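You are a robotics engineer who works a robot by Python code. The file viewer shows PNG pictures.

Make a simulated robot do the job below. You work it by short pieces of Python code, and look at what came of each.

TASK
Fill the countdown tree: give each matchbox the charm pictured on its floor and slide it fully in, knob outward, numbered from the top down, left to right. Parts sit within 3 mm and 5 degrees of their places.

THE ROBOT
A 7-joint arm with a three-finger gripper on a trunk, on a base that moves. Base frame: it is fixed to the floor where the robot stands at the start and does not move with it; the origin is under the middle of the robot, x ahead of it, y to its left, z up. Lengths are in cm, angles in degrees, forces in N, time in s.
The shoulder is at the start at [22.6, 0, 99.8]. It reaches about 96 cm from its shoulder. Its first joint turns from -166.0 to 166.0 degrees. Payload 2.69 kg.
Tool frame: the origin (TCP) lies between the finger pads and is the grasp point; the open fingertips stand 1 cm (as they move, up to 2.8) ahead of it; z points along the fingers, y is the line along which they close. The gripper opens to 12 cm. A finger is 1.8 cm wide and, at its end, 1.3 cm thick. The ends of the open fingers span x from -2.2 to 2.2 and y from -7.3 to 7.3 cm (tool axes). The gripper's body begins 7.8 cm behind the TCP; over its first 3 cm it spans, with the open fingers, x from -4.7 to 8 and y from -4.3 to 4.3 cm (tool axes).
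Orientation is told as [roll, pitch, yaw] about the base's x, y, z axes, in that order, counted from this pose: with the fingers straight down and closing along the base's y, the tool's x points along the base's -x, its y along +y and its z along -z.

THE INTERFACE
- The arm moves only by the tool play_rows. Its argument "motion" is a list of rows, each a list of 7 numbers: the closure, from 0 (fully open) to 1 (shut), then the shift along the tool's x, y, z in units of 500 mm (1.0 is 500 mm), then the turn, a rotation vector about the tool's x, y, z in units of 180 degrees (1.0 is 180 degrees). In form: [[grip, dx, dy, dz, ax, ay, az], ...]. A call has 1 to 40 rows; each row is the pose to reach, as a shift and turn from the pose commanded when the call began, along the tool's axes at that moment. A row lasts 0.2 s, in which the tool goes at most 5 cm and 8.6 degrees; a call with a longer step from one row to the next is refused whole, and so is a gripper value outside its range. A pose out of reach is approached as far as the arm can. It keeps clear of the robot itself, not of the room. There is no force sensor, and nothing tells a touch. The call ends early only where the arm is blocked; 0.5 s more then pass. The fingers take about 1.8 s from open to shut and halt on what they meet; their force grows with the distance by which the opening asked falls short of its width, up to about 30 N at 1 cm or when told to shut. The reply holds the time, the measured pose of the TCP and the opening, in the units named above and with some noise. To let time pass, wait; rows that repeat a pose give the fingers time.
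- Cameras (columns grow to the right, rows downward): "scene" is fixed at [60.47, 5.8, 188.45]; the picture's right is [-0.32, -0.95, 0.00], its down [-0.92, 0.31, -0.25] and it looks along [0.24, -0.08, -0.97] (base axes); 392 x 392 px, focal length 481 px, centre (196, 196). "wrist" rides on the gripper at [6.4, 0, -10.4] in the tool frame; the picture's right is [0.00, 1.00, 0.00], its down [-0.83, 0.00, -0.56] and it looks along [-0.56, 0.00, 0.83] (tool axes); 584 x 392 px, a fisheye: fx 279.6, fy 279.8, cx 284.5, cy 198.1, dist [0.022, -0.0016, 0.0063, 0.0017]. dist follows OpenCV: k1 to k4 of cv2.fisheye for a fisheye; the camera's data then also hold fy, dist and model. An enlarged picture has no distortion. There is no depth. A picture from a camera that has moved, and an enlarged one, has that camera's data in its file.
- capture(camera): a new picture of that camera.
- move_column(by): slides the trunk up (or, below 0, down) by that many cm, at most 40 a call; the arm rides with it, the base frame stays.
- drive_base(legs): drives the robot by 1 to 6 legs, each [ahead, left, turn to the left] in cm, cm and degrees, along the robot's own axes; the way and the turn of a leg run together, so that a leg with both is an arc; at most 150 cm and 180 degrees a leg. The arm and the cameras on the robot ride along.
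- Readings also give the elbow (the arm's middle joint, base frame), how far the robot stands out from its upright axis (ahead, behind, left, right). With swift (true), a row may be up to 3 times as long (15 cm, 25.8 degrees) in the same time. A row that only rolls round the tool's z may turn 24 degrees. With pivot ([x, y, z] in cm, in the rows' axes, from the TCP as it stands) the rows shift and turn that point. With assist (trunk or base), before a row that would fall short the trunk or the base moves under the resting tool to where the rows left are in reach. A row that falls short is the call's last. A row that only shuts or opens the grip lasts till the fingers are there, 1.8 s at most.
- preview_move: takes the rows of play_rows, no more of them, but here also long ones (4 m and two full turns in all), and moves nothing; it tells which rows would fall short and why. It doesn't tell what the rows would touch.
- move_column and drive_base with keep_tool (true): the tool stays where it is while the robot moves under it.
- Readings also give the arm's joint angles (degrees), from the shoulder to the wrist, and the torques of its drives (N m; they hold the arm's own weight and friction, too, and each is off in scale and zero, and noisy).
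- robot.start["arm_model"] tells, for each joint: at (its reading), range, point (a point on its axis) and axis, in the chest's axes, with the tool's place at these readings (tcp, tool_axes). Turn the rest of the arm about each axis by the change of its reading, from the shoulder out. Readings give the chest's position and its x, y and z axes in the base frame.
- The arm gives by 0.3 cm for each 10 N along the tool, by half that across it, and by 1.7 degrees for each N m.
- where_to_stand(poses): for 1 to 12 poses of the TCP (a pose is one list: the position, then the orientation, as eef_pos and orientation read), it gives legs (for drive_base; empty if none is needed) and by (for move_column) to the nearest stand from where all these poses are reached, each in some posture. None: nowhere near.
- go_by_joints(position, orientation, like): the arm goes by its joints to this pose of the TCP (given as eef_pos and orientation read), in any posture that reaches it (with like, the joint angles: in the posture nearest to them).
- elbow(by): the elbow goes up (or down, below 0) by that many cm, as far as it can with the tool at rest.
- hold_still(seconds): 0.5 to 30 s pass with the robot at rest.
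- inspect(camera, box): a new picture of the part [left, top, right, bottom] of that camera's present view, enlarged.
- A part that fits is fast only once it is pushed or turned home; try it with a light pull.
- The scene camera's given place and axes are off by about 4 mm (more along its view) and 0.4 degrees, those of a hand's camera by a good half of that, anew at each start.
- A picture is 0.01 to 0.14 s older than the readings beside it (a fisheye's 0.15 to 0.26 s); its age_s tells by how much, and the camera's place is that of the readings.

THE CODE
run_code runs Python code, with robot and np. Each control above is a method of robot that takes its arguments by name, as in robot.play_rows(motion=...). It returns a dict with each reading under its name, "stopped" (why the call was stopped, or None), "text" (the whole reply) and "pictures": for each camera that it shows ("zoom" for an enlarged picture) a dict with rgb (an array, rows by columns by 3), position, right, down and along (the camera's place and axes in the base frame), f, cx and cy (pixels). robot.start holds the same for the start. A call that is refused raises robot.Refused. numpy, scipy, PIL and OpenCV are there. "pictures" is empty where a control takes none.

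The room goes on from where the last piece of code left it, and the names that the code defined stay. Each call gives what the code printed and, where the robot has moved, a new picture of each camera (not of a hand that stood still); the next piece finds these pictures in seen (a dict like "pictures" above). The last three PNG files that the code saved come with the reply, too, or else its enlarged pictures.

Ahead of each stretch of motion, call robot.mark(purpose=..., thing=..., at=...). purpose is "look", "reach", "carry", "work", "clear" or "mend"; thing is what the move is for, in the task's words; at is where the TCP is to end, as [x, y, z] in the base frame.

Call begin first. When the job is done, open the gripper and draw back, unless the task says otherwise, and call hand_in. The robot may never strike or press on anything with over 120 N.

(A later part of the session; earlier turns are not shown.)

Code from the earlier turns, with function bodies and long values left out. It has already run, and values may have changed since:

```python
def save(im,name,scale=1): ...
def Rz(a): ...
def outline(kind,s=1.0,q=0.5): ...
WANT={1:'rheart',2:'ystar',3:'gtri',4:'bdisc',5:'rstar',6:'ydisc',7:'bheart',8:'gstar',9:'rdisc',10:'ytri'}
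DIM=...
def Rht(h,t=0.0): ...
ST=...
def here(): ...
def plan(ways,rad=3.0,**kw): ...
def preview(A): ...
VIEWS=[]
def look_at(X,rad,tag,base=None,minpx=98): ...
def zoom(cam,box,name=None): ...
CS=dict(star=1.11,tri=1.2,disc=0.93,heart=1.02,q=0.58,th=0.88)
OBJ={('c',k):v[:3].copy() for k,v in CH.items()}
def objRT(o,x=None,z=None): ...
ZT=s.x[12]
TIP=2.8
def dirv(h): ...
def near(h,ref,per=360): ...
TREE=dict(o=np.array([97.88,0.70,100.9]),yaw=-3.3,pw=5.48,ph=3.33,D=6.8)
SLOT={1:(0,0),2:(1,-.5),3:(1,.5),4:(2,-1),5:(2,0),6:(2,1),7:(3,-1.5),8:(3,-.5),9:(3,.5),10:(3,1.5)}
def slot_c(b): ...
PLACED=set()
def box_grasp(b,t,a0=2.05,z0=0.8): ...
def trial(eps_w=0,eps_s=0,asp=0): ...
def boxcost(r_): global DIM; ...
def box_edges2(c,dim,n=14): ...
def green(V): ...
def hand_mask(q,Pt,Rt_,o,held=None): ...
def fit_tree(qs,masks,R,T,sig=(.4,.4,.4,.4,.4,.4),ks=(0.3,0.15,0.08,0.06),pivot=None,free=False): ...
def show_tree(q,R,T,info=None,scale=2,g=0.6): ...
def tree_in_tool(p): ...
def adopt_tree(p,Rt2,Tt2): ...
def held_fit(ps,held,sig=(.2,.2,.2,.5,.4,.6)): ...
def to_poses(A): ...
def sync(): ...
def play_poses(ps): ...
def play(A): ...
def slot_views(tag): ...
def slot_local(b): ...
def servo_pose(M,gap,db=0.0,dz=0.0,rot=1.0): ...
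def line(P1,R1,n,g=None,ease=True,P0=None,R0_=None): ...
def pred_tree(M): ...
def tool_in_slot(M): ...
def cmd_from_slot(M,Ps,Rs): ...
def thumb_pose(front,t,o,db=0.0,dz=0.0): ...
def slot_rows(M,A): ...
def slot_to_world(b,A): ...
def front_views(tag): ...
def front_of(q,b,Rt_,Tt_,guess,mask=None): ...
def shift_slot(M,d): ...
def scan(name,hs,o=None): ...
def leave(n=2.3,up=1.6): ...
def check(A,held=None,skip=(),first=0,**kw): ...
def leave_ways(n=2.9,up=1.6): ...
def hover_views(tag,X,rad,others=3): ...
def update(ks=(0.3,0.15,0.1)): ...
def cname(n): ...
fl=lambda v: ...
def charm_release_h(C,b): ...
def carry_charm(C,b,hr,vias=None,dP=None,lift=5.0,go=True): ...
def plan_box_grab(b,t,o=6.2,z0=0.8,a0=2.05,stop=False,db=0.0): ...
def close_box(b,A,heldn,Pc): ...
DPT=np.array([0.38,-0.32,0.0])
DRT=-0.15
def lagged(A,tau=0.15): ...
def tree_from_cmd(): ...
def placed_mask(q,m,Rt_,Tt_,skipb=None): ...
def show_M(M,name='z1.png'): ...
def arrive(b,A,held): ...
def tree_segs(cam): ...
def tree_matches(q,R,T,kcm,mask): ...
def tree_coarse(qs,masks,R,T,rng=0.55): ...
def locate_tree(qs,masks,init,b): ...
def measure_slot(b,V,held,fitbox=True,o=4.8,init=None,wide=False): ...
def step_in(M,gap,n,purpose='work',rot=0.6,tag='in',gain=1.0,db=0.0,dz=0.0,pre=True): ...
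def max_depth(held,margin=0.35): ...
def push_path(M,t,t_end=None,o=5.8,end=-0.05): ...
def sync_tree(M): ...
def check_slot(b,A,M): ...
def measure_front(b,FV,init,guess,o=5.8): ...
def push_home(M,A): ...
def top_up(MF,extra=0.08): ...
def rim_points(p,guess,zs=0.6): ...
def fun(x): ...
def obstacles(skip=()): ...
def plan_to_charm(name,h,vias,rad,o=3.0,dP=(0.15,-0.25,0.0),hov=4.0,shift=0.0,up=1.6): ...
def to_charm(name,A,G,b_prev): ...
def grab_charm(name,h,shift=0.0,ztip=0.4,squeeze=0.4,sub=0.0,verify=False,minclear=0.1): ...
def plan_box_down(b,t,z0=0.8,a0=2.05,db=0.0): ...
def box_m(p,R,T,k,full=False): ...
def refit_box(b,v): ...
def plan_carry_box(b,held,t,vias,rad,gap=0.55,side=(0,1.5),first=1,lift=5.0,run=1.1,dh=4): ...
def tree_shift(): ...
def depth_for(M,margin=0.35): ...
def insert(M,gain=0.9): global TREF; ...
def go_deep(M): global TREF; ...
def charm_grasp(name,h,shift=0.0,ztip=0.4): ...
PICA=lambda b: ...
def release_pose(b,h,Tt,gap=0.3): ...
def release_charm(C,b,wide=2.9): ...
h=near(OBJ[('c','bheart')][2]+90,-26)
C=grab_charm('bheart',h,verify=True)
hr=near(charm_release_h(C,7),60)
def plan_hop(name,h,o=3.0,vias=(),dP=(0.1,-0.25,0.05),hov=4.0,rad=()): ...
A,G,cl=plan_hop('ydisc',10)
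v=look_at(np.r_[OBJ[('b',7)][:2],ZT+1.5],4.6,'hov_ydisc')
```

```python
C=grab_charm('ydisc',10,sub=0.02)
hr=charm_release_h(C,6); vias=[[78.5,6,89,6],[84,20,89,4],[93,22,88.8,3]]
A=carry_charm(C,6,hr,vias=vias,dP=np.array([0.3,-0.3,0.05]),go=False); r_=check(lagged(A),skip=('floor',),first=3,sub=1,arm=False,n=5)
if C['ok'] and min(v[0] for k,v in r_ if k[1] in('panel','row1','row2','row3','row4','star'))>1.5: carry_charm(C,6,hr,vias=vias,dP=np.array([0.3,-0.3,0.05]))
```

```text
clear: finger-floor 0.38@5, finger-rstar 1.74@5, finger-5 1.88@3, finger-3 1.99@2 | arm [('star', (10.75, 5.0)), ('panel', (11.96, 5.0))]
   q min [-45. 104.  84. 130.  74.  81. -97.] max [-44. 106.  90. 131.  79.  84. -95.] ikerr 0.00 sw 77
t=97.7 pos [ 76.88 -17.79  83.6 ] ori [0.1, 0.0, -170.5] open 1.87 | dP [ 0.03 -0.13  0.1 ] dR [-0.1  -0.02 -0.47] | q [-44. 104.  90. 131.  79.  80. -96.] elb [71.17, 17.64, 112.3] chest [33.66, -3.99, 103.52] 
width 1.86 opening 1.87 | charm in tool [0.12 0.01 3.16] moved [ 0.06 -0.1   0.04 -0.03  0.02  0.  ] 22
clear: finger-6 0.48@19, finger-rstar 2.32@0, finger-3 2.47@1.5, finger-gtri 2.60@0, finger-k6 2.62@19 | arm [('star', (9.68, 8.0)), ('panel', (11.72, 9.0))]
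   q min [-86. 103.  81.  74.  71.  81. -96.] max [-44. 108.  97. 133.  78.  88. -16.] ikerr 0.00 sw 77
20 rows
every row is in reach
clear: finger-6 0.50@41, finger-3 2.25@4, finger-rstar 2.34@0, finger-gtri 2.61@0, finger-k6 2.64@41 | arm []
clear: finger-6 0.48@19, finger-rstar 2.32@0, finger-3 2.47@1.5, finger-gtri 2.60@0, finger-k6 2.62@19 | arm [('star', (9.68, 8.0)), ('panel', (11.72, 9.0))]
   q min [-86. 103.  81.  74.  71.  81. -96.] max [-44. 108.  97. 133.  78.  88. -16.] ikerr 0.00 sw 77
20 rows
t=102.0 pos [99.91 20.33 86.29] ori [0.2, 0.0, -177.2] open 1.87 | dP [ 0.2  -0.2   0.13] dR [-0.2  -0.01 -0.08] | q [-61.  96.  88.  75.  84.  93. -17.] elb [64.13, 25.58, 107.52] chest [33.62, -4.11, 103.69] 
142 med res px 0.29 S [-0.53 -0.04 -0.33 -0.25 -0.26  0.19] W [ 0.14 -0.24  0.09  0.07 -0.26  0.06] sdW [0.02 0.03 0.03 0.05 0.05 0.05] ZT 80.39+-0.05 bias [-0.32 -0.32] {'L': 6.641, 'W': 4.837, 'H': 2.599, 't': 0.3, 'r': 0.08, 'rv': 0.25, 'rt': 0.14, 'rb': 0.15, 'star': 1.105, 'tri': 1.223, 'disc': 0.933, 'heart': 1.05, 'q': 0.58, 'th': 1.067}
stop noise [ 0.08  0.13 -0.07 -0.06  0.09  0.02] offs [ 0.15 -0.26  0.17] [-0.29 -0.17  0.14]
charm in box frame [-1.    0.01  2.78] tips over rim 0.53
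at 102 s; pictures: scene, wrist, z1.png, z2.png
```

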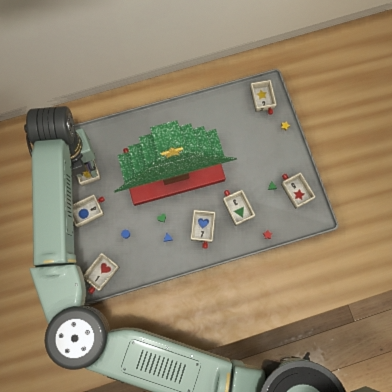

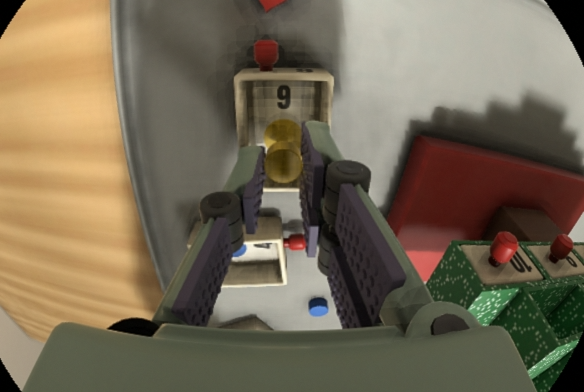

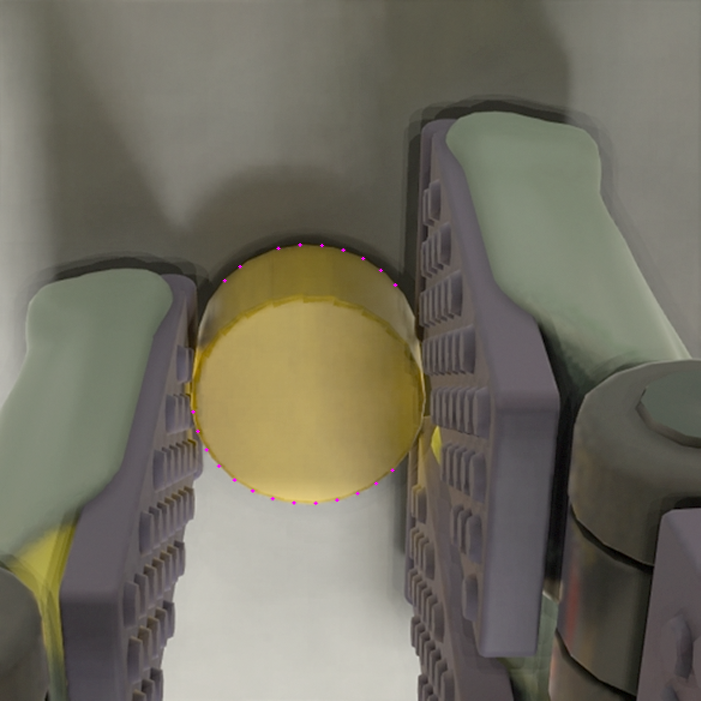

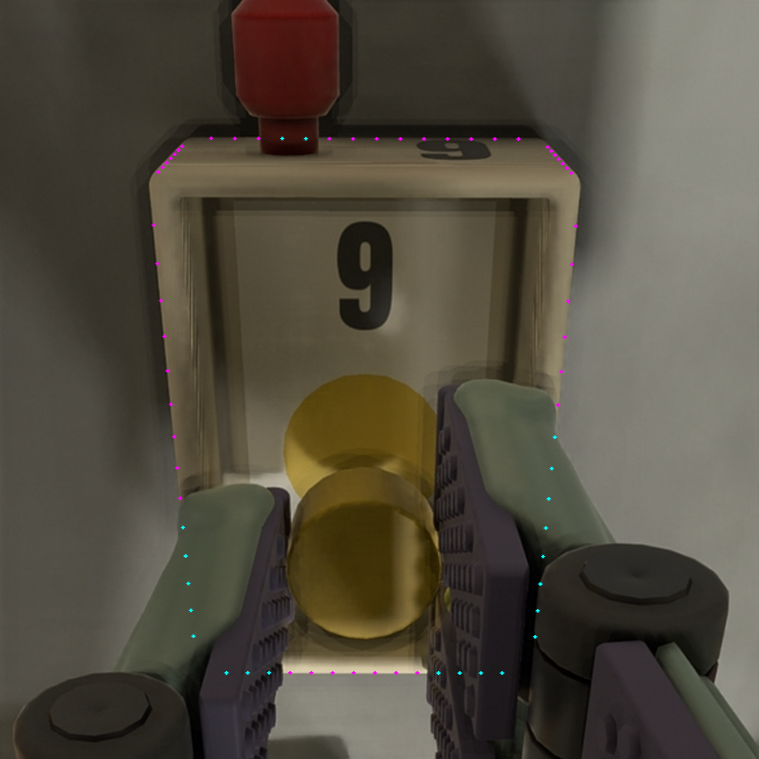

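```python
def plan_box_grab(b,t,o=6.2,z0=0.8,a0=2.05,stop=False,db=0.0):
    dP,dR=ST['dP'],ST['dR']; Pg,hg,heldn=box_grasp(b,t,a0,z0); hg=near(hg,ST['h']); hc=hg-0.5*dR[2]; Pc=Pg-dP+db*dirv(hg+90); P=ST['P']
    top=Pc+[0,0,2.6-z0+0.75+2.2*np.sin(np.radians(t))]; mid=P+(top-P)*0.3; mid[2]=max(P[2]+0.7,top[2])
    ways=[[*mid,ST['h']+(hc-ST['h'])*0.25,t*0.25,here()[5]+(o-here()[5])*0.35],[*top,hc,t,o]]
    A=plan(ways+([] if stop else [[*Pc,hc,t,o]]),rad=[0.7,0.6][:len(ways)-stop],v=2.0,go=1.1,ramp=(1.5,3))
    res=check(A,n=5,first=1); return A,heldn,Pc,res
release_charm(C,6)
A,heldn,Pc,res=plan_box_grab(6,6,z0=0.7,a0=2.15); print(len(A))
if res[0][1][0]>0.2: HELD=close_box(6,A,heldn,Pc)
A=plan_carry_box(6,HELD,6,[[105,15,95.3,-2]],[4],side=(1.6,0.35),lift=6)
```

```text
t=103.1 pos [99.87 20.22 86.02] ori [0.2, 0.0, -177.4] open 2.88 | dP [ 0.01 -0.31  0.07] dR [-0.2  -0.01 -0.28] | q [-61.  96.  89.  75.  85.  93. -16.] elb [64.13, 25.47, 107.64] chest [33.61, -4.12, 103.7] 
clear: finger-6 0.45@0, finger-floor 0.59@6, finger-k6 1.58@5.5, link-6 2.58@6, link-k6 3.60@6 | arm [('wall', (8.64, 4.0)), ('panel', (11.92, 6.0))]
   q min [-60.  94.  89.  55.  84.  94. -16.] max [-49.  96.  91.  73.  86.  99.  -9.] ikerr 0.00 sw 88
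7
t=105.6 pos [103.43  20.45  83.75] ori [0.0, -6.1, -177.4] open 4.79 | dP [ 0.16 -0.23  0.06] dR [-0.    0.1  -0.26] | q [-50.  94.  92.  56.  84.  97.  -9.] elb [69.76, 21.0, 106.31] chest [33.62, -4.11, 103.69] 
box in hand: moved [-0.08 -0.01  0.2  -0.01  0.04  0.26] [0.01 0.01 0.01] 129 0.26 opening 4.79
14 rows; every row is in reach
clear: box-row3 0.56@13, box-row2 0.65@13, box-row4 0.66@13, box-rheart 1.21@0, box-knob9 1.50@13, box-knob10 1.61@9.5, finger-rheart 2.77@0 | arm [('wall', (6.15, 8.0)), ('star', (8.56, 10.0))]
   q min [-49.  95.  87.  50.  78.  97. -19.] max [-38. 103.  92.  61.  84. 106.  -5.] ikerr 0.00 sw 86
clear: box-row3 0.57@29, box-row2 0.66@29, box-row4 0.67@29, box-rheart 1.28@0, box-knob9 1.50@29, box-knob10 1.61@20 | arm []
at 106 s; pictures: scene, wrist, z1.png
```

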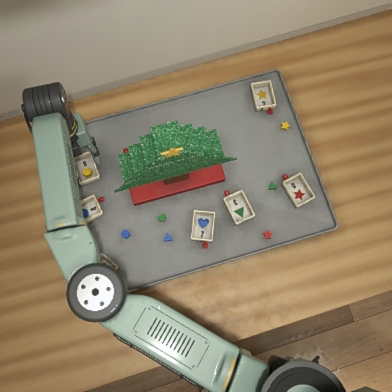

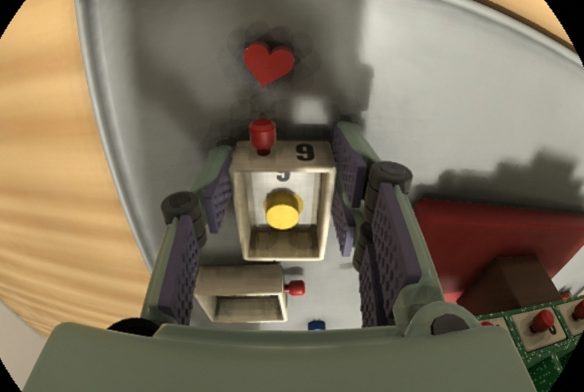

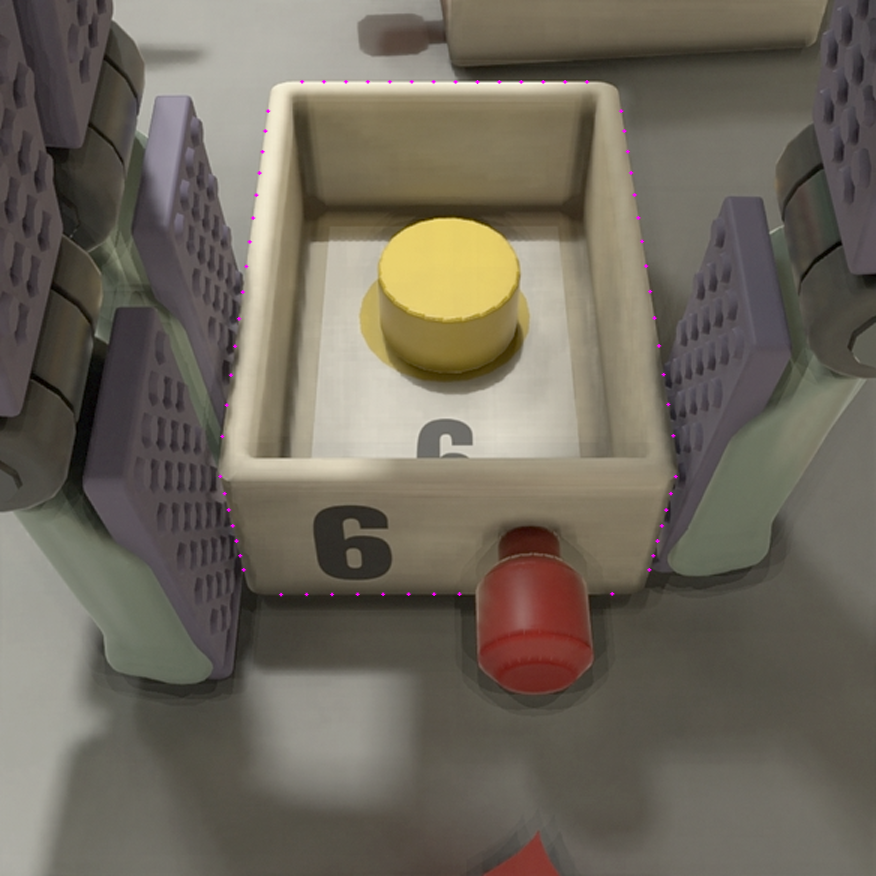

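```python
M=arrive(6,A,HELD)
```

```text
t=108.7 pos [104.23   6.05  94.64] ori [0.3, -6.2, 176.7] open 4.79 | dP [ 0.13 -0.32  0.1 ] dR [-0.29  0.22 -0.16] | q [-41. 103.  87.  61.  78. 105. -19.] elb [72.61, 15.86, 112.04] chest [33.62, -4.11, 103.69] 
box back in slot frame (out,right,up) [ 0.649 -0.018  0.165] turn [-0.169  0.045  0.063] | tree off [-0.096  0.017 -0.16 ] [ 0.167  0.102 -0.029] sd [0.017 0.007 0.011] 33/37 0.56 (36.4, 29.0) | box [ 0.001  0.    -0.002  0.007  0.107  0.034] 119 0.21
at 109 s; pictures: scene, wrist, z1.png
```

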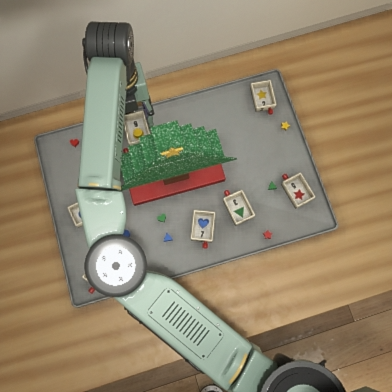

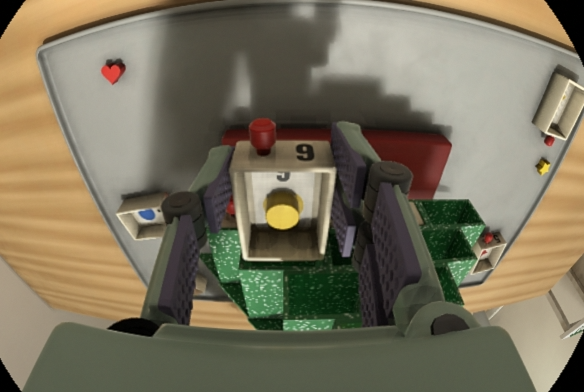

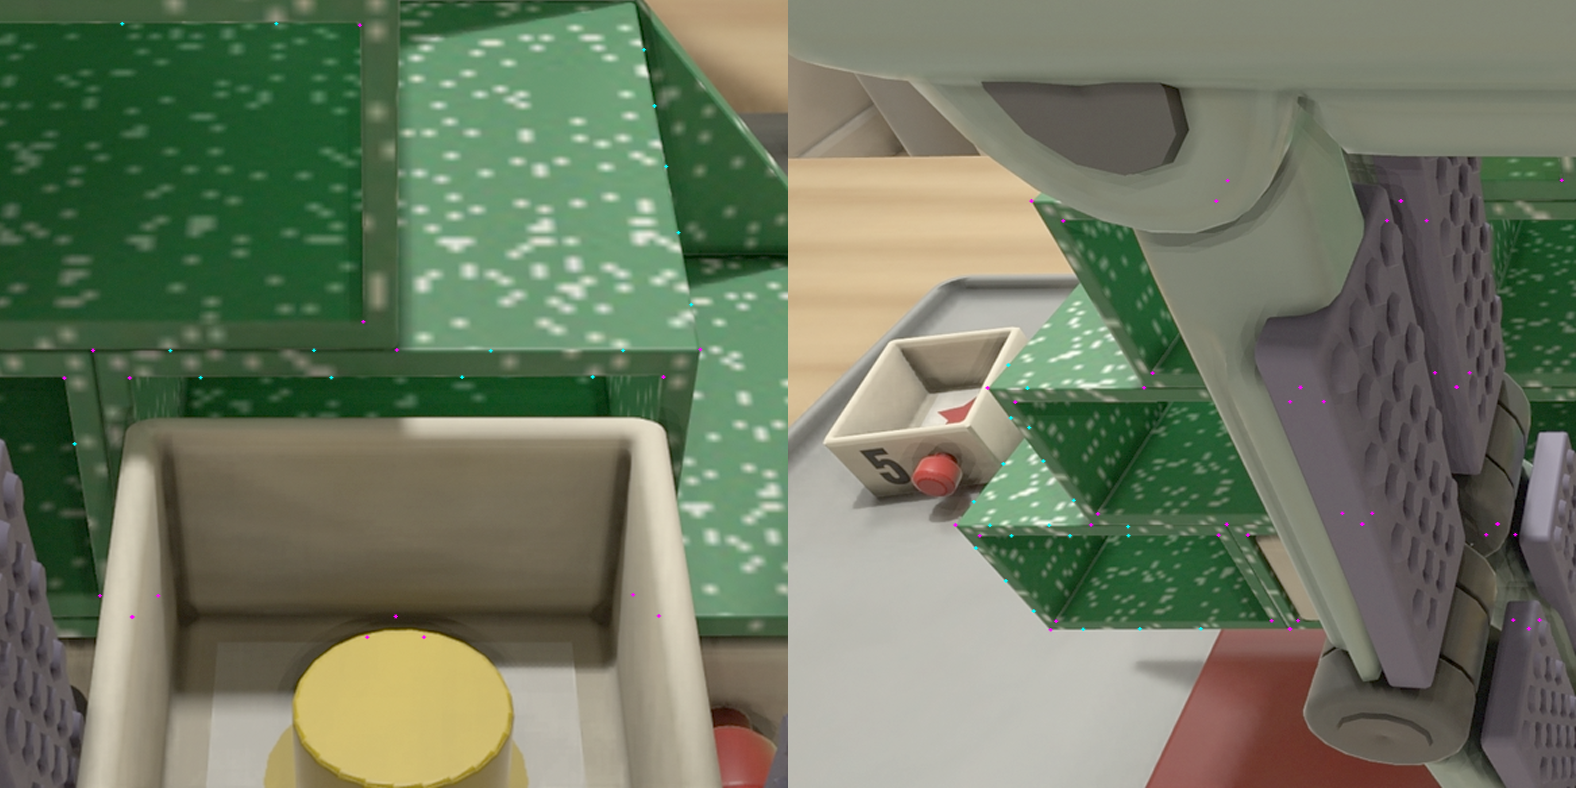

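```python
TREF=zoom('scene',[175,125,245,195])
M=step_in(M,0.14,2,'carry',tag='mouth',gain=0.55)
```

```text
t=109.5 pos [103.6    6.26  94.59] ori [0.0, -5.9, 176.8] open 4.79 | dP [ 0.   -0.14  0.13] dR [-0.11 -0.07 -0.05] | q [-42. 102.  86.  64.  79. 105. -20.] elb [72.39, 16.79, 111.64] chest [33.63, -4.11, 103.68] 
   torques [-0.67, 21.44, -7.65, -0.72, -0.39, 0.52, -0.02]
box back in slot frame (out,right,up) [ 0.025  0.016 -0.064] turn [-0.323 -0.522  0.054] | tree off [ 0.118 -0.024  0.095] [ 0.032 -0.011 -0.052] sd [0.017 0.006 0.012] 29/33 0.43 (37.7, 28.7) | box [ 0.016 -0.006 -0.011 -0.223 -0.551 -0.023] 120 0.56
   tree shift cm (right,down) [(0.0, -0.0), (0.0, -0.0), (0.0, -0.0), (0.0, -0.0)]
at 109 s; pictures: scene, wrist, z1.png
```

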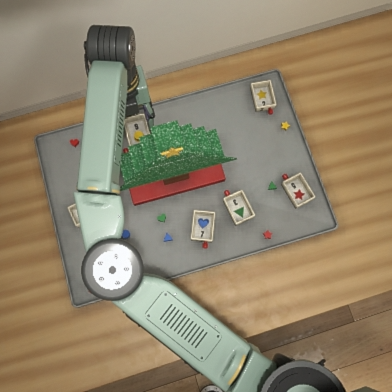

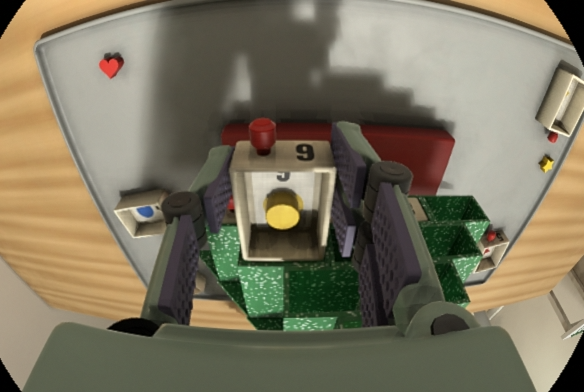

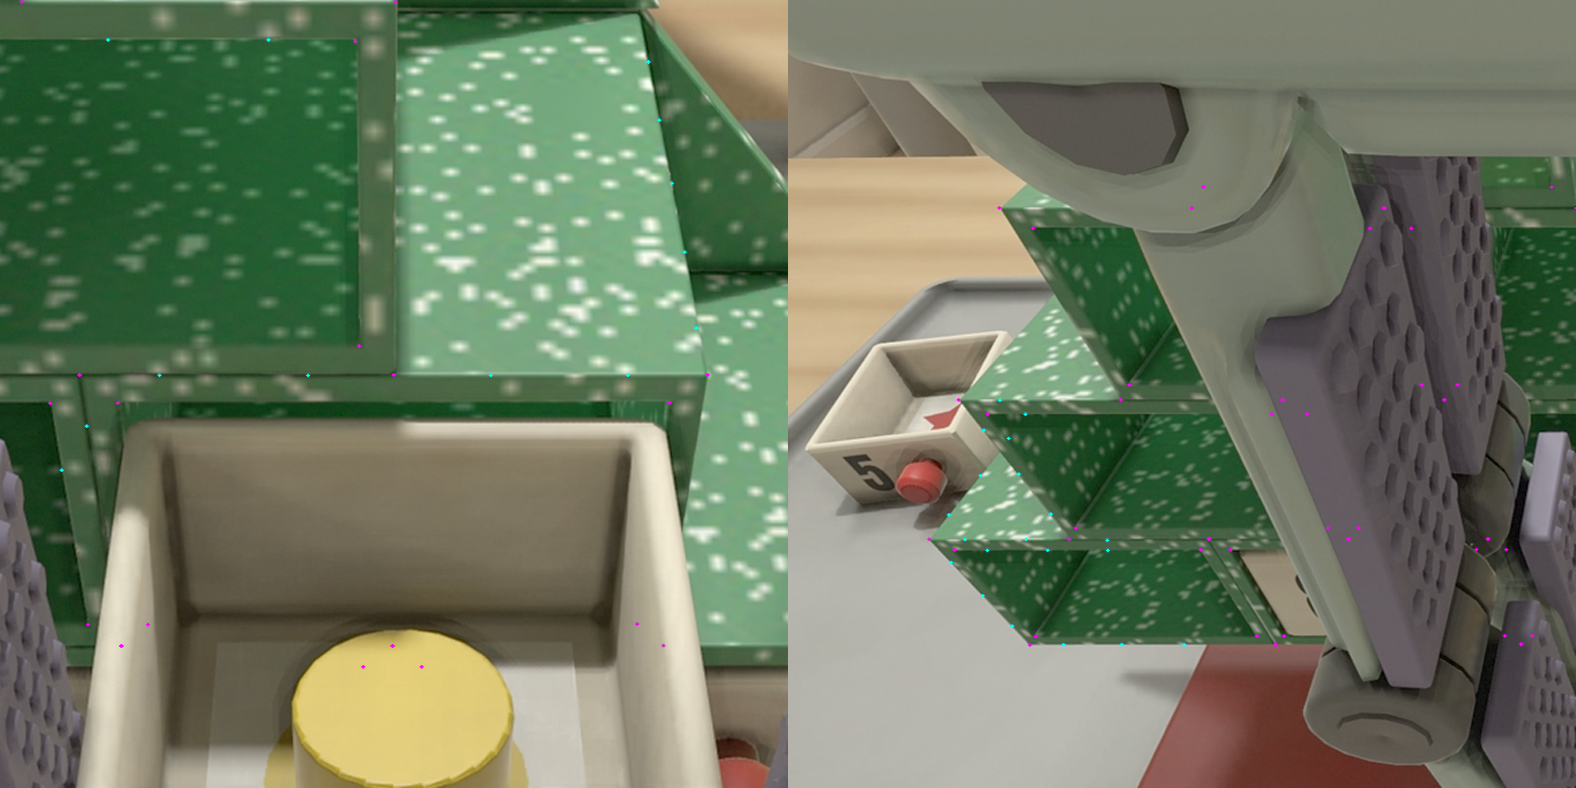

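```python
def step_in(M,gap,n,purpose='work',rot=0.6,tag='in',gain=1.0,db=0.0,dz=0.0,pre=True):
    b=M['b']; db+=M['e'][1]*(1-gain); dz+=M['e'][2]*(1-gain); Pb,Rb_=servo_pose(M,gap,db,dz,rot=rot); ps=[]; P0=R0_=None
    if pre and M['e'][0]>0.12 and gap<0:
        P0,R0_=servo_pose(M,max(0.08,min(0.3,M['e'][0]-0.15)),db,dz,rot=rot); ps=line(P0,R0_,2 if M['e'][0]>0.5 else 1,ease=False)
    robot.mark(purpose=purpose,thing='slide matchbox %d into its slot'%b,at=fl(Pb))
    play_poses(ps+line(Pb,Rb_,n,P0=P0,R0_=R0_,ease=not ps)); print('   torques',ST['last']['joint torques'])
    V=slot_views('%s%d'%(tag,b)); M2=measure_slot(b,V,M['held'],init=pred_tree(M),fitbox=False); tree_shift(); show_M(M2); return M2
Vp=[v for v in VIEWS if v['tag']=='pre6' and v.get('model')!='fisheye']; held6,_=held_fit(Vp[:3],HELD)
M=measure_slot(6,M['V'],held6,init=(M['Rt'],M['Tt']),fitbox=False)
def entered(M): return M['e'][0]<-0.28 and abs(M['e'][1])<0.13 and abs(M['e'][2])<0.15 and (ST['tshift'] or 0)<0.1
M=step_in(M,-0.45,3,gain=0.8,dz=0.025)
if entered(M): M=go_deep(M); A=push_path(M,6,7,end=0.0); check_slot(6,A,M)
```

```text
box back in slot frame (out,right,up) [ 0.021  0.016 -0.021] turn [-0.103  0.035  0.082] | tree off [ 0.001 -0.     0.001] [ 0.002 -0.006 -0.005] sd [0.017 0.006 0.012] 29/33 0.43 (38.3, 29.5)
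t=110.4 pos [103.2    6.12  94.49] ori [0.0, -6.0, 176.7] open 4.79 | dP [ 0.08 -0.28 -0.01] dR [-0.16  0.06 -0.1 ] | q [-43. 105.  89.  65.  75. 103. -21.] elb [71.74, 17.12, 112.56] chest [33.66, -4.07, 103.56] 
   torques [-0.5, 20.28, -7.62, -1.49, -0.23, 0.09, -0.05]
box back in slot frame (out,right,up) [-0.367 -0.061  0.001] turn [ 0.001 -0.122 -0.206] | tree off [-0.083  0.066  0.019] [-0.042  0.136  0.239] sd [0.032 0.011 0.014] 29/31 0.55 (33.2, 26.8)
   tree shift cm (right,down) [(0.0, 0.0), (0.001, 0.0), (0.001, 0.0), (0.0, 0.0)]
depth 2.973181283151681
t=111.9 pos [100.53   6.34  94.55] ori [0.0, -6.0, 176.9] open 4.79 | dP [ 0.01 -0.24  0.01] dR [-0.16  0.02  0.04] | q [-48. 105.  88.  74.  74. 102. -24.] elb [69.71, 19.13, 113.04] chest [33.67, -4.08, 103.54] 
   torques [-0.27, 20.31, -8.23, -2.49, 0.07, 0.38, 0.04]
box back in slot frame (out,right,up) [-3.122  0.04   0.075] turn [-0.073  0.099  0.07 ] | tree off [ 0.149 -0.064 -0.034] [ 0.073 -0.185 -0.214] sd [0.016 0.007 0.01 ] 38/51 0.51 (44.1, 37.3)
   tree shift cm (right,down) [(-0.0, 0.0), (-0.0, 0.0), (0.0, 0.0), (-0.0, -0.0)]
clear: finger-row3 0.20@0, link-row2 0.39@1, finger-row2 0.44@0, link-row1 0.55@0, finger-row4 1.01@14, finger-row1 1.05@1 | arm [('wall', (6.65, 6.0)), ('star', (7.9, 7.0))]
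   q min [-47. 104.  88.  59.  73. 102. -27.] max [-38. 105.  90.  73.  76. 103. -18.] ikerr 0.00 sw 83
at 112 s; pictures: scene, wrist, z1.png
```

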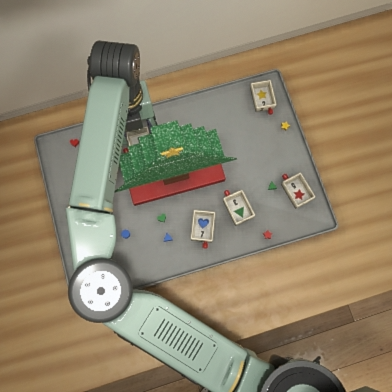

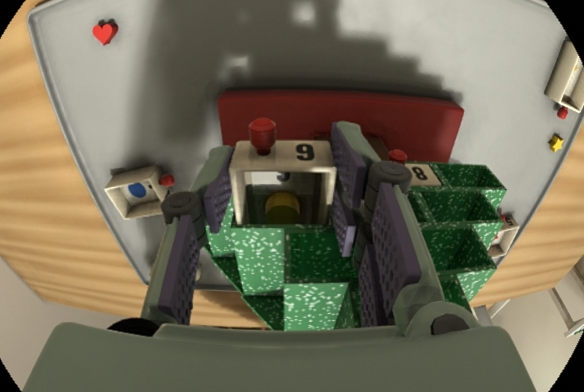

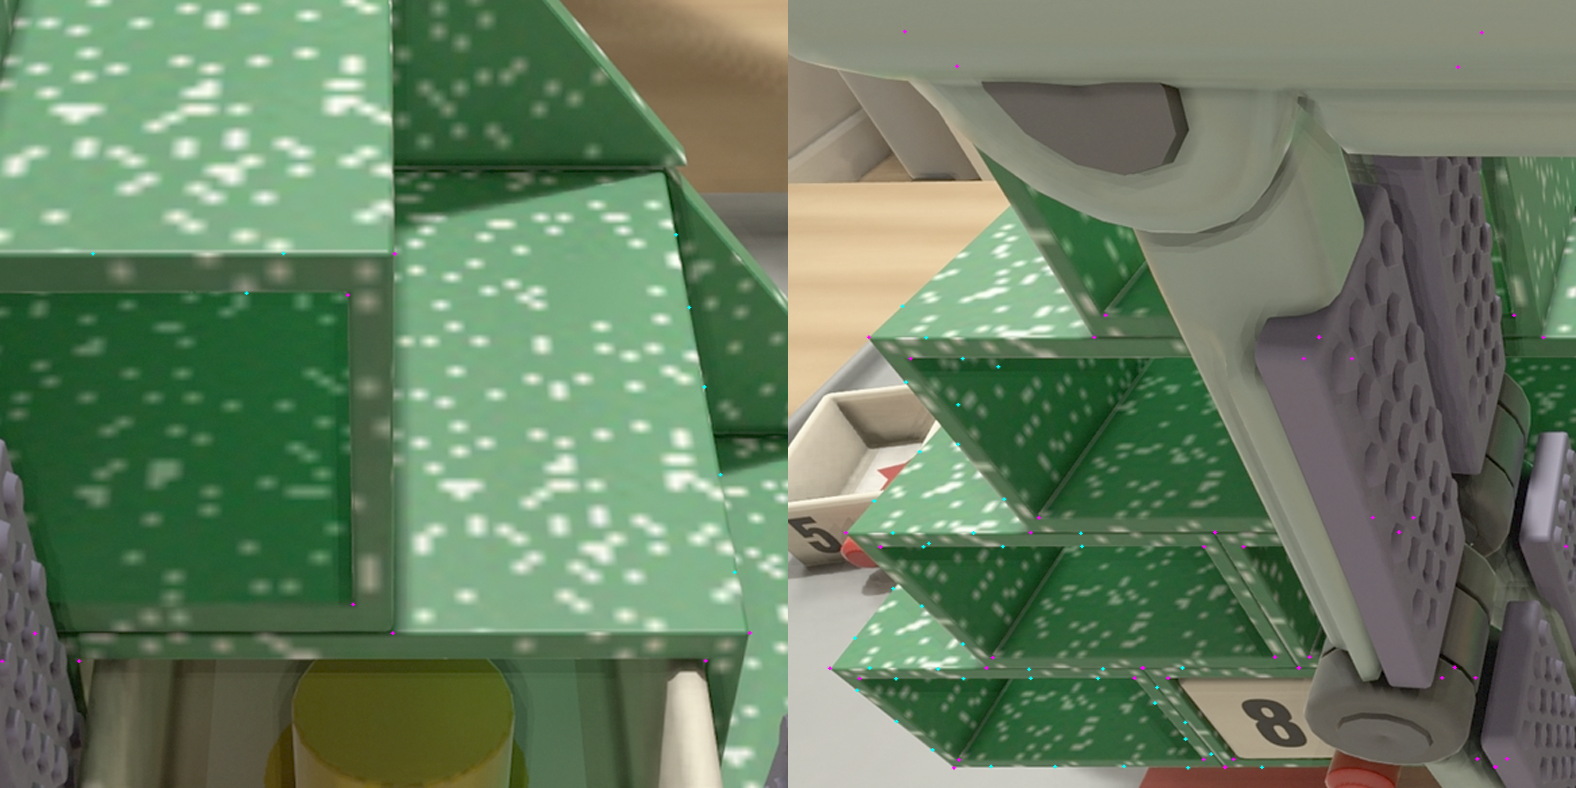

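```python
def finish(M,t=6,t_end=7,end=0.0):
    A=push_path(M,t,t_end,end=end); MF=push_home(M,A)
    if MF['front']>0.09 and MF['fth']>0.08: MF=top_up(MF,0.03)
    X,yw=sync_tree(MF); print('   tree vs model',X-slot_c(M['b']),'yaw %.2f'%yw); return MF
MF=finish(M)
```

```text
t=115.1 pos [100.58   3.65  94.34] ori [0.0, -6.8, 176.8] open 5.76 | dP [ 0.14 -0.24  0.1 ] dR [-0.25 -0.22 -0.29] | q [-46. 105.  88.  74.  73. 102. -27.] elb [70.42, 18.03, 113.23] chest [33.68, -4.07, 103.55] 
   torques [-1.34, 20.06, -8.38, -1.48, -0.54, 0.87, -0.14]
   tree shift cm (right,down) [(-0.0, 0.0), (0.0, 0.0), (0.0, 0.0), (-0.0, 0.0)]
front 0.061 (n=9), by the thumb 0.058, thumb off knob [ 0.07 -0.07] | tree [0.01 0.   0.01] 70 0.57 (62.3, 48.3)
   tree vs model [ 0.03 -0.08 -0.  ] yaw -2.95
at 115 s; pictures: scene, wrist, z2.png
```

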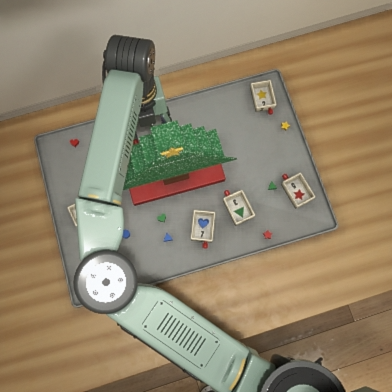

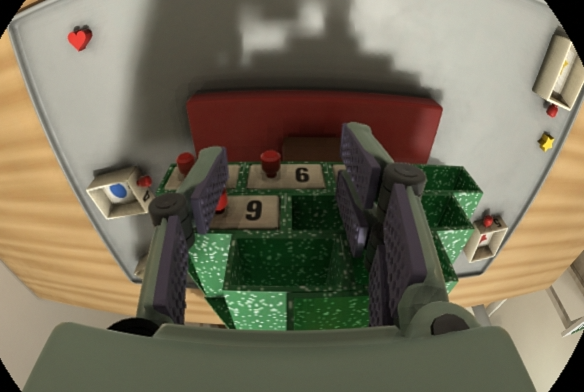

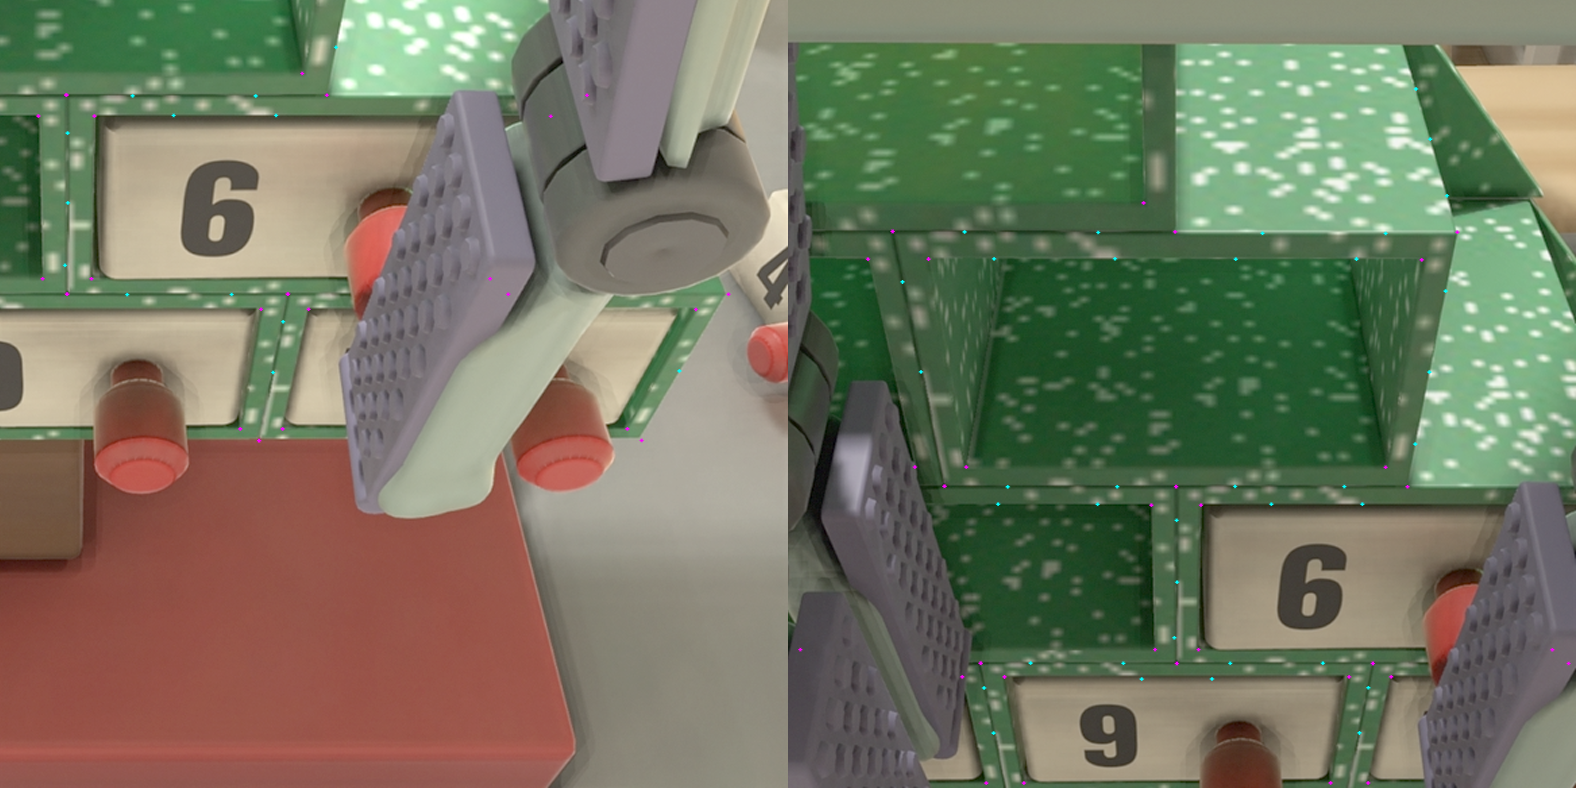

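```python
print(here())
print({k:(v if not hasattr(v,'shape') or v.size<20 else v.shape) for k,v in ST.items()})
for k in OBJ: print(k, OBJ[k])
names=[k for k,v in globals().items() if callable(v) and getattr(v,'__module__',None) in ('__main__',None,'builtins') and not k.startswith('_')]
print(names)
```

```text
[100.44   3.89  94.24  -2.88   7.04   5.8 ]
{'P': array([100.44,   3.89,  94.24]), 'R': array([[ 0.99, -0.05, -0.12],
       [-0.05, -1.  ,  0.01],
       [-0.12, -0.  , -0.99]]), 'g': 0.5166666666666666, 'h': np.float64(-2.881812031253719), 't': 7.035977563001461, 'last': {'stopped': None, 'text': "clock: 115.1\neef_pos: [100.58, 3.65, 94.34]\norientation: [0.0, -6.8, 176.8]\nopening: 5.76\njoint angles: [-45.5, 104.9, 87.8, 74.0, 73.1, 102.2, -26.9]\njoint torques: [-1.34, 20.06, -8.38, -1.48, -0.54, 0.87, -0.14]\nelbow: [70.42, 18.03, 113.23]\njoints allow a turn about the tool's z of: [200.0, -150.0]\ntrunk travel left (down, up): [-61.3, 0.0]\nrobot x, y, heading: [21.12, -3.95, 0.1]\nstands out: [89.5, 30.6, 30.6, 30.6]\nchest position: [33.68, -4.07, 103.55]\nchest axes: [[1.0, -0.002, -0.0001], [0.002, 1.0, 0.0], [0.0001, 0.0, 1.0]]", 'clock': 115.1, 'eef_pos': [100.58, 3.65, 94.34], 'orientation': [0.0, -6.8, 176.8], 'opening': 5.76, 'joint angles': [-45.5, 104.9, 87.8, 74.0, 73.1, 102.2, -26.9], 'joint torques': [-1.34, 20.06, -8.38, -1.48, -0.54, 0.87, -0.14], 'elbow': [70.42, 18.03, 113.23], "joints allow a turn about the tool's z of": [200.0, -150.0], 'trunk travel left (down, up)': [-61.3, 0.0], 'robot x, y, heading': [21.12, -3.95, 0.1], 'stands out': [89.5, 30.6, 30.6, 30.6], 'chest position': [33.68, -4.07, 103.55], 'chest axes': [[1.0, -0.002, -0.0001], [0.002, 1.0, 0.0], [0.0001, 0.0, 1.0]], 'pictures': {}}, 'C': array([[ 1., -0., -0.],
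       [ 0.,  1., -0.],
       [-0.,  0.,  1.]]), 'dP': array([ 0.38, -0.32,  0.  ]), 'dR': array([-0.29, -0.17,  0.14]), 'tref': 13, 'tshift': np.float64(0.0)}
('c', 'rheart') [108.39  21.34 349.33]
('c', 'ystar') [ 96.27 -27.68  31.99]
('c', 'gtri') [ 83.22 -19.36 106.53]
('c', 'bdisc') [ 83.41  16.04 -42.1 ]
('c', 'rstar') [ 72.92 -14.37  53.16]
('c', 'ydisc') [ 77.02 -17.82  69.6 ]
('c', 'bheart') [ 84.62  21.53 243.91]
('c', 'gstar') [73.51  8.1  41.78]
('c', 'rdisc') [ 83.22  26.52 -60.53]
('c', 'ytri') [ 72.23 -22.41  21.51]
('c', 'gheart') [84.26  7.13  9.27]
('c', 'btri') [ 79.48   7.26 111.06]
('b', 1) [ 76.83  23.53 123.98]
('b', 2) [ 104.98  -25.21 -188.36]
('b', 3) [ 80.78 -10.2    6.28]
('b', 4) [ 91.21  23.04 -81.66]
('b', 5) [ 80.21 -24.49   9.24]
('b', 6) [100.99  20.29   2.93]
('b', 7) [ 79.33  -1.1  155.67]
('b', 8) [ 107.73   26.64 -186.77]
('b', 9) [ 76.18  14.6  -16.05]
('b', 10) [  93.14  -22.03 -173.94]
['zoom', 'save', 'f', 'ray', 'proj', 'onz', 'tri', 's2', 'pairs', 's3', 'onplane', 'Rz', 'Ry', 'Rx', 'outline', 'colmask', 'prism_mask', 'lsq_fd', 'charm_obs', 'fun', 'edge_search', 'box_edges', 'img_normals', 'overlay', 'box_matches', 'dims', 'fk', 'ori2R', 'R2ori', 'Rht', 'rv', 'ik', 'swivel', 'meas', 'report', 'rows_for', 'g_of', 'curve', 'timed', 'here', 'to_poses', 'plan', 'preview', 'play', 'keep', 'camtool', 'un', 'look_at', 'fixpp', 'camR', 'corr', 'is_scene', 'cal', 'sample', 'charm_matches', 'cream', 'box_m', 'objRT', 'matches', 'inview', 'BA', 'show', 'snap', 'restore', 'bright', 'local_cam', 'Wprior', 'true_tool', 'offs', 'f12', 'dirv', 'near', 'with_grip', 'wr', 'toolcam', 'fit_obj', 'show_fit', 'release_pose', 'R1', 'R2', 'RF', 'f13', 'tree_pt', 'slot_c', 'obstacles', 'grid', 'tipz', 'hand_pts', 'sd_obb', 'check', 'box_grasp', 'update',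 'quant', 'slot_pose', 'cp', 'fpt', 'trial', 'boxcost', 'box_edges2', 'tree_segs', 'green', 'hand_mask', 'tree_matches', 'fit_tree', 'show_tree', 'tree_in_tool', 'adopt_tree', 'held_fit', 'sync', 'play_poses', 'slot_views', 'slot_local', 'measure_slot', 'servo_pose', 'line', 'pred_tree', 'tree_shift', 'tool_in_slot', 'cmd_from_slot', 'thumb_pose', 'slot_rows', 'slot_to_world', 'push_path', 'front_views', 'front_of', 'measure_front', 'shift_slot', 'charm_grasp', 'scan', 'leave', 'leave_ways', 'hover_views', 'cname', 'fl', 'grab_charm', 'charm_release_h', 'carry_charm', 'release_charm', 'plan_box_grab', 'close_box', 'plan_carry_box', 'lagged', 'tree_from_cmd', 'placed_mask', 'show_M', 'arrive', 'step_in', 'tree_coarse', 'locate_tree', 'max_depth', 'sync_tree', 'check_slot', 'push_home', 'top_up', 'rim_points', 'plan_to_charm', 'to_charm', 'plan_box_down', 'refit_box', 'depth_for', 'insert', 'go_deep', 'PICA', 'plan_hop', 'entered', 'finish']
at 115 s; pictures: none, as the robot has not moved
```

```python
import inspect as _i
print(TREE, SLOT, PLACED)
r=robot.capture(camera='scene')
save(r['pictures']['scene']['rgb'],'z1.png',2.5)
```

```text
{'o': array([ 97.84,   0.9 , 100.84]), 'yaw': -3.0, 'pw': 5.5, 'ph': 3.3, 'D': 6.8, 'tw': 0.3} {1: (0, 0), 2: (1, -0.5), 3: (1, 0.5), 4: (2, -1), 5: (2, 0), 6: (2, 1), 7: (3, -1.5), 8: (3, -0.5), 9: (3, 0.5), 10: (3, 1.5)} {8, 9, 10, 6}
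at 115 s; pictures: z1.png
```

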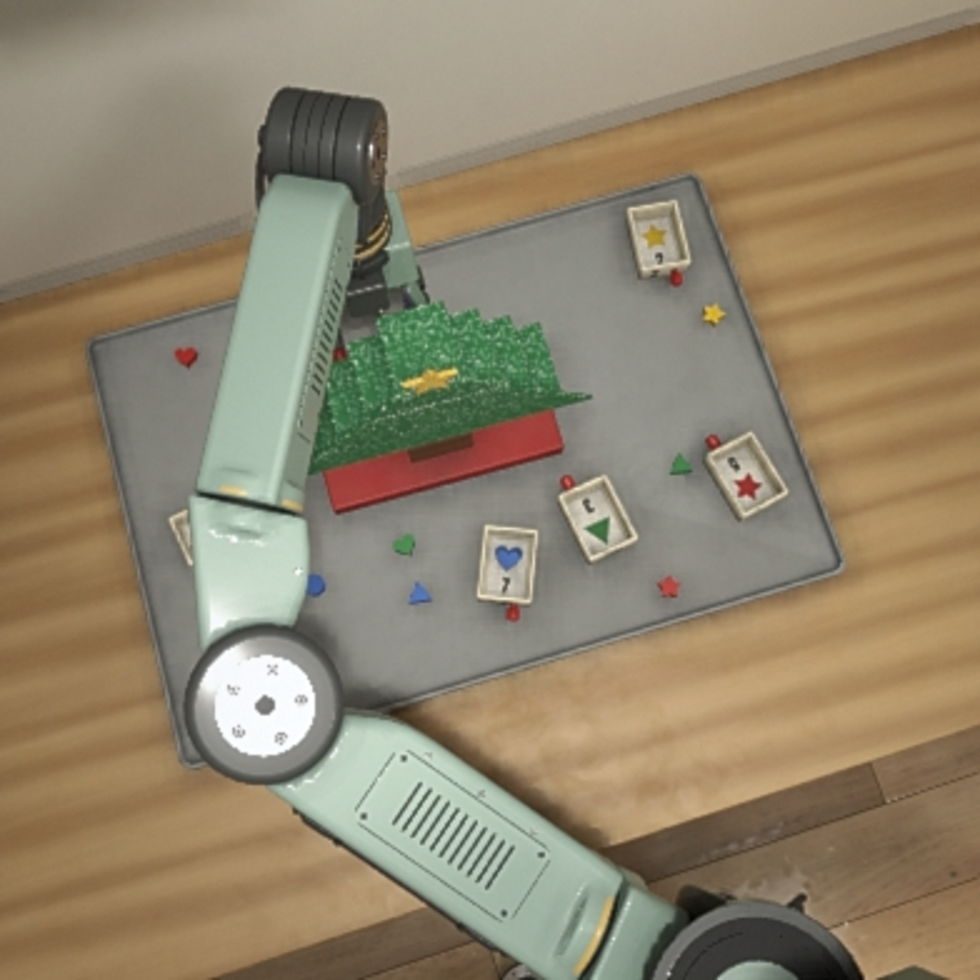

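```python
t7=13
Pg,hg,heldn=box_grasp(7,t7,2.05,0.8); hg=near(hg,-204); print(Pg,hg,DPT,DRT)
dPh=np.array([0.1,-0.25,0.05])
E=Pg-dPh+[0,0,3.6]
cands={
 'plusY':([[103.0,10.5,100.5,-25,6,6.2],[92,12.5,102.5,-100,6,6.2],[80,4,95,-170,10,6.2]],[3,6,6]),
 'plusY2':([[103.0,8.5,102,-25,6,6.2],[92,9.5,105,-100,6,6.2],[79.5,2,96,-175,10,6.2]],[3,6,6]),
 'plusY3':([[103.0,13,98,-20,6,6.2],[91,16,99,-95,6,6.2],[79.5,5,93,-170,10,6.2]],[3,6,6]),
}
ST['dP']=DPT.copy()
PL={}
for k,(vias,rad) in cands.items():
    A=plan(leave_ways(2.7,1.8)+vias+[[*E,hg,t7,6.2]],rad=[0.6,1.2]+rad,ramp=(3.5,3.5)); PL[k]=A
    print(k,len(A),'rows',preview(A)); check(A,skip=('floor',),first=2,n=6); check(lagged(A),skip=('floor',),first=6,sub=1,arm=False,n=4)
```

```text
[76.9 -0.  83.9] -204.3270915766734 [ 0.38 -0.32  0.  ] -0.15
plusY 30 rows would fall short: row 26, 27, 28, 29, 30 (row 26: the arm would meet the robot's body; short by 0.2 cm and 46.0 degrees; another posture of the arm reaches the last pose; with assist the robot looks for a place from which the rows are in reach)
clear: finger-panel -0.24@16, finger-row2 -0.23@16, link-panel 0.19@16.5, link-row1 0.62@16.5, link-star 1.08@16.5, finger-row1 1.46@16.5 | arm [('wall', (7.91, 1.0)), ('star', (8.57, 0.0))]
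   q min [-85. 101.  72.  60.  74.  77. -24.] max [-40. 111.  89. 142.  82. 108. 146.] ikerr 0.00 sw 83
clear: finger-row2 -0.32@31, finger-panel -0.20@32, link-panel 0.12@32, link-row1 0.65@32 | arm []
plusY2 30 rows would fall short: row 26, 27, 28, 29, 30 (row 26: the arm would meet the robot's body; short by 0.3 cm and 48.0 degrees; another posture of the arm reaches the last pose; with assist the robot looks for a place from which the rows are in reach)
clear: finger-row1 -0.29@16, link-star -0.29@16.5, finger-panel -0.21@16, finger-star -0.01@16, finger-row2 1.04@17.5, link-panel 1.57@17.5 | arm [('shelf', (7.07, 9.0)), ('wall', (7.9, 1.0))]
   q min [-85. 101.  70.  59.  72.  77. -24.] max [-40. 113.  89. 142.  82. 109. 146.] ikerr 0.00 sw 83
clear: finger-panel -0.25@32, link-star -0.20@33, finger-row1 -0.18@32, finger-star 0.10@32 | arm []
plusY3 30 rows would fall short: row 26, 27, 28, 29, 30 (row 26: the arm would meet the robot's body; short by 0.2 cm and 46.0 degrees; another posture of the arm reaches the last pose; with assist the robot looks for a place from which the rows are in reach)
clear: finger-panel 0.08@16, finger-row3 0.33@15.5, link-panel 0.80@16, link-row2 1.19@16, body-star 1.52@13, finger-row2 1.54@2.5 | arm [('wall', (7.93, 1.0)), ('star', (8.58, 0.0))]
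   q min [-85. 101.  74.  60.  74.  77. -24.] max [-40. 109.  89. 142.  82. 106. 146.] ikerr 0.00 sw 83
clear: finger-panel 0.01@31, finger-row3 0.15@30, link-panel 0.75@32, link-row2 1.21@31 | arm []
at 115 s; pictures: scene, wrist
```

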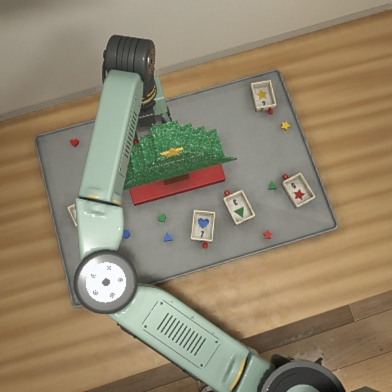

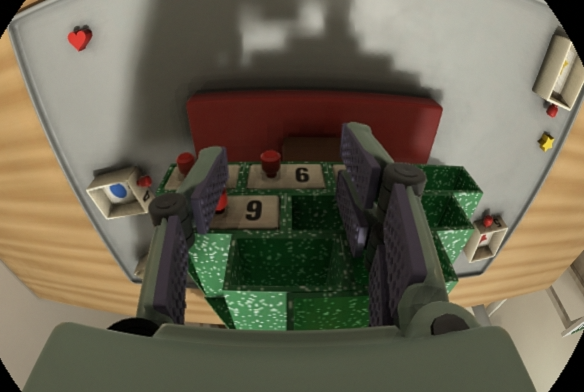

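```python
vias=[[103.0,15.5,98,-15,6,6.2],[91,19.5,99,-85,6,6.2],[80,6,93,-160,4,6.2]]
for t in (0,3,6,9):
    Pg,hg,heldn=box_grasp(7,t,2.05,0.8); hg=near(hg,-204)
    vv=[list(v) for v in vias]; vv[-1][4]=min(t,4)
    A=plan(leave_ways(2.7,1.8)+vv+[[*(Pg+[0,0,3.6]),hg,t,6.2],[*Pg,hg,t,6.2]],rad=[0.6,1.2,3,6,6,1],ramp=(3.5,3.5))
    print(t,len(A),preview(A)); print(A[-9:,:5])
print(robot.start['arm_model'])
```

```text
0 32 would fall short: row 27, 28, 29, 30, 31, 32 (row 27: the arm would meet the robot's body; short by 0.2 cm and 49.0 degrees; another posture of the arm reaches the last pose; with assist the robot looks for a place from which the rows are in reach)
[[  80.37    5.99   92.6  -161.48    0.41]
 [  79.65    4.76   91.77 -169.32    0.16]
 [  79.05    3.59   90.88 -177.17    0.03]
 [  78.57    2.47   89.94 -185.01    0.  ]
 [  78.12    1.36   88.98 -192.85    0.  ]
 [  77.69    0.31   88.05 -200.34    0.  ]
 [  77.47   -0.26   86.17 -204.33    0.  ]
 [  77.47   -0.26   84.52 -204.33    0.  ]
 [  77.47   -0.26   83.97 -204.33    0.  ]]
3 32 would fall short: row 27, 28, 29, 30, 31, 32 (row 27: the arm would meet the robot's body; short by 0.2 cm and 49.0 degrees; another posture of the arm reaches the last pose; with assist the robot looks for a place from which the rows are in reach)
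[[  80.35    5.99   92.6  -161.51    3.2 ]
 [  79.61    4.77   91.77 -169.35    3.08]
 [  78.99    3.61   90.88 -177.19    3.01]
 [  78.49    2.5    89.93 -185.03    3.  ]
 [  78.02    1.4    88.97 -192.87    3.  ]
 [  77.57    0.36   88.04 -200.35    3.  ]
 [  77.33   -0.2    86.16 -204.33    3.  ]
 [  77.33   -0.2    84.52 -204.33    3.  ]
 [  77.33   -0.2    83.97 -204.33    3.  ]]
6 32 would fall short: row 27, 28, 29, 30, 31, 32 (row 27: the arm would meet the robot's body; short by 0.2 cm and 49.0 degrees; another posture of the arm reaches the last pose; with assist the robot looks for a place from which the rows are in reach)
[[  80.32    6.     92.59 -161.54    4.43]
 [  79.57    4.78   91.76 -169.38    4.57]
 [  78.94    3.63   90.87 -177.22    4.8 ]
 [  78.42    2.53   89.92 -185.05    5.13]
 [  77.92    1.45   88.96 -192.88    5.48]
 [  77.45    0.41   88.03 -200.35    5.82]
 [  77.2    -0.14   86.15 -204.33    6.  ]
 [  77.2    -0.14   84.51 -204.33    6.  ]
 [  77.2    -0.14   83.96 -204.33    6.  ]]
9 32 would fall short: row 27, 28, 29, 30, 31, 32 (row 27: the arm would meet the robot's body; short by 0.2 cm and 48.0 degrees; another posture of the arm reaches the last pose; with assist the robot looks for a place from which the rows are in reach)
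[[  80.29    5.98   92.58 -161.67    4.88]
 [  79.53    4.78   91.75 -169.5     5.34]
 [  78.88    3.64   90.85 -177.32    5.99]
 [  78.34    2.55   89.9  -185.12    6.83]
 [  77.82    1.49   88.94 -192.92    7.71]
 [  77.33    0.47   88.01 -200.36    8.55]
 [  77.07   -0.08   86.14 -204.33    9.  ]
 [  77.07   -0.08   84.49 -204.33    9.  ]
 [  77.07   -0.08   83.94 -204.33    9.  ]]
{'at': [-47.13, 110.31, 45.47, 120.66, 46.54, 112.86, 88.9], 'range': [[-164.0, 164.0], [-66.0, 124.0], [-147.0, 147.0], [2.0, 147.0], [-164.0, 164.0], [-115.0, 115.0], [-172.0, 172.0]], 'point': [[10.0, 0.0, 10.0], [10.0, 0.0, 0.0], [16.89, 7.42, 3.75], [34.23, 22.4, 14.82], [36.59, 12.68, 21.53], [36.15, -9.86, 31.05], [36.15, -9.87, 24.05]], 'axis': [[0.0, 0.0, -1.0], [0.7329, -0.6803, 0.0], [0.638, 0.6873, 0.3471], [0.6823, -0.2958, -0.6685], [-0.0183, -0.9211, 0.3888], [0.9998, -0.0197, 0.0004], [0.0004, -0.0003, -1.0]], 'slides': [False, False, False, False, False, False, False], 'tcp': [36.16, -9.87, 7.51], 'tool_axes': [[-1.0, 0.0005, -0.0004], [0.0005, 1.0, -0.0003], [0.0004, -0.0003, -1.0]]}
at 115 s; pictures: scene, wrist
```

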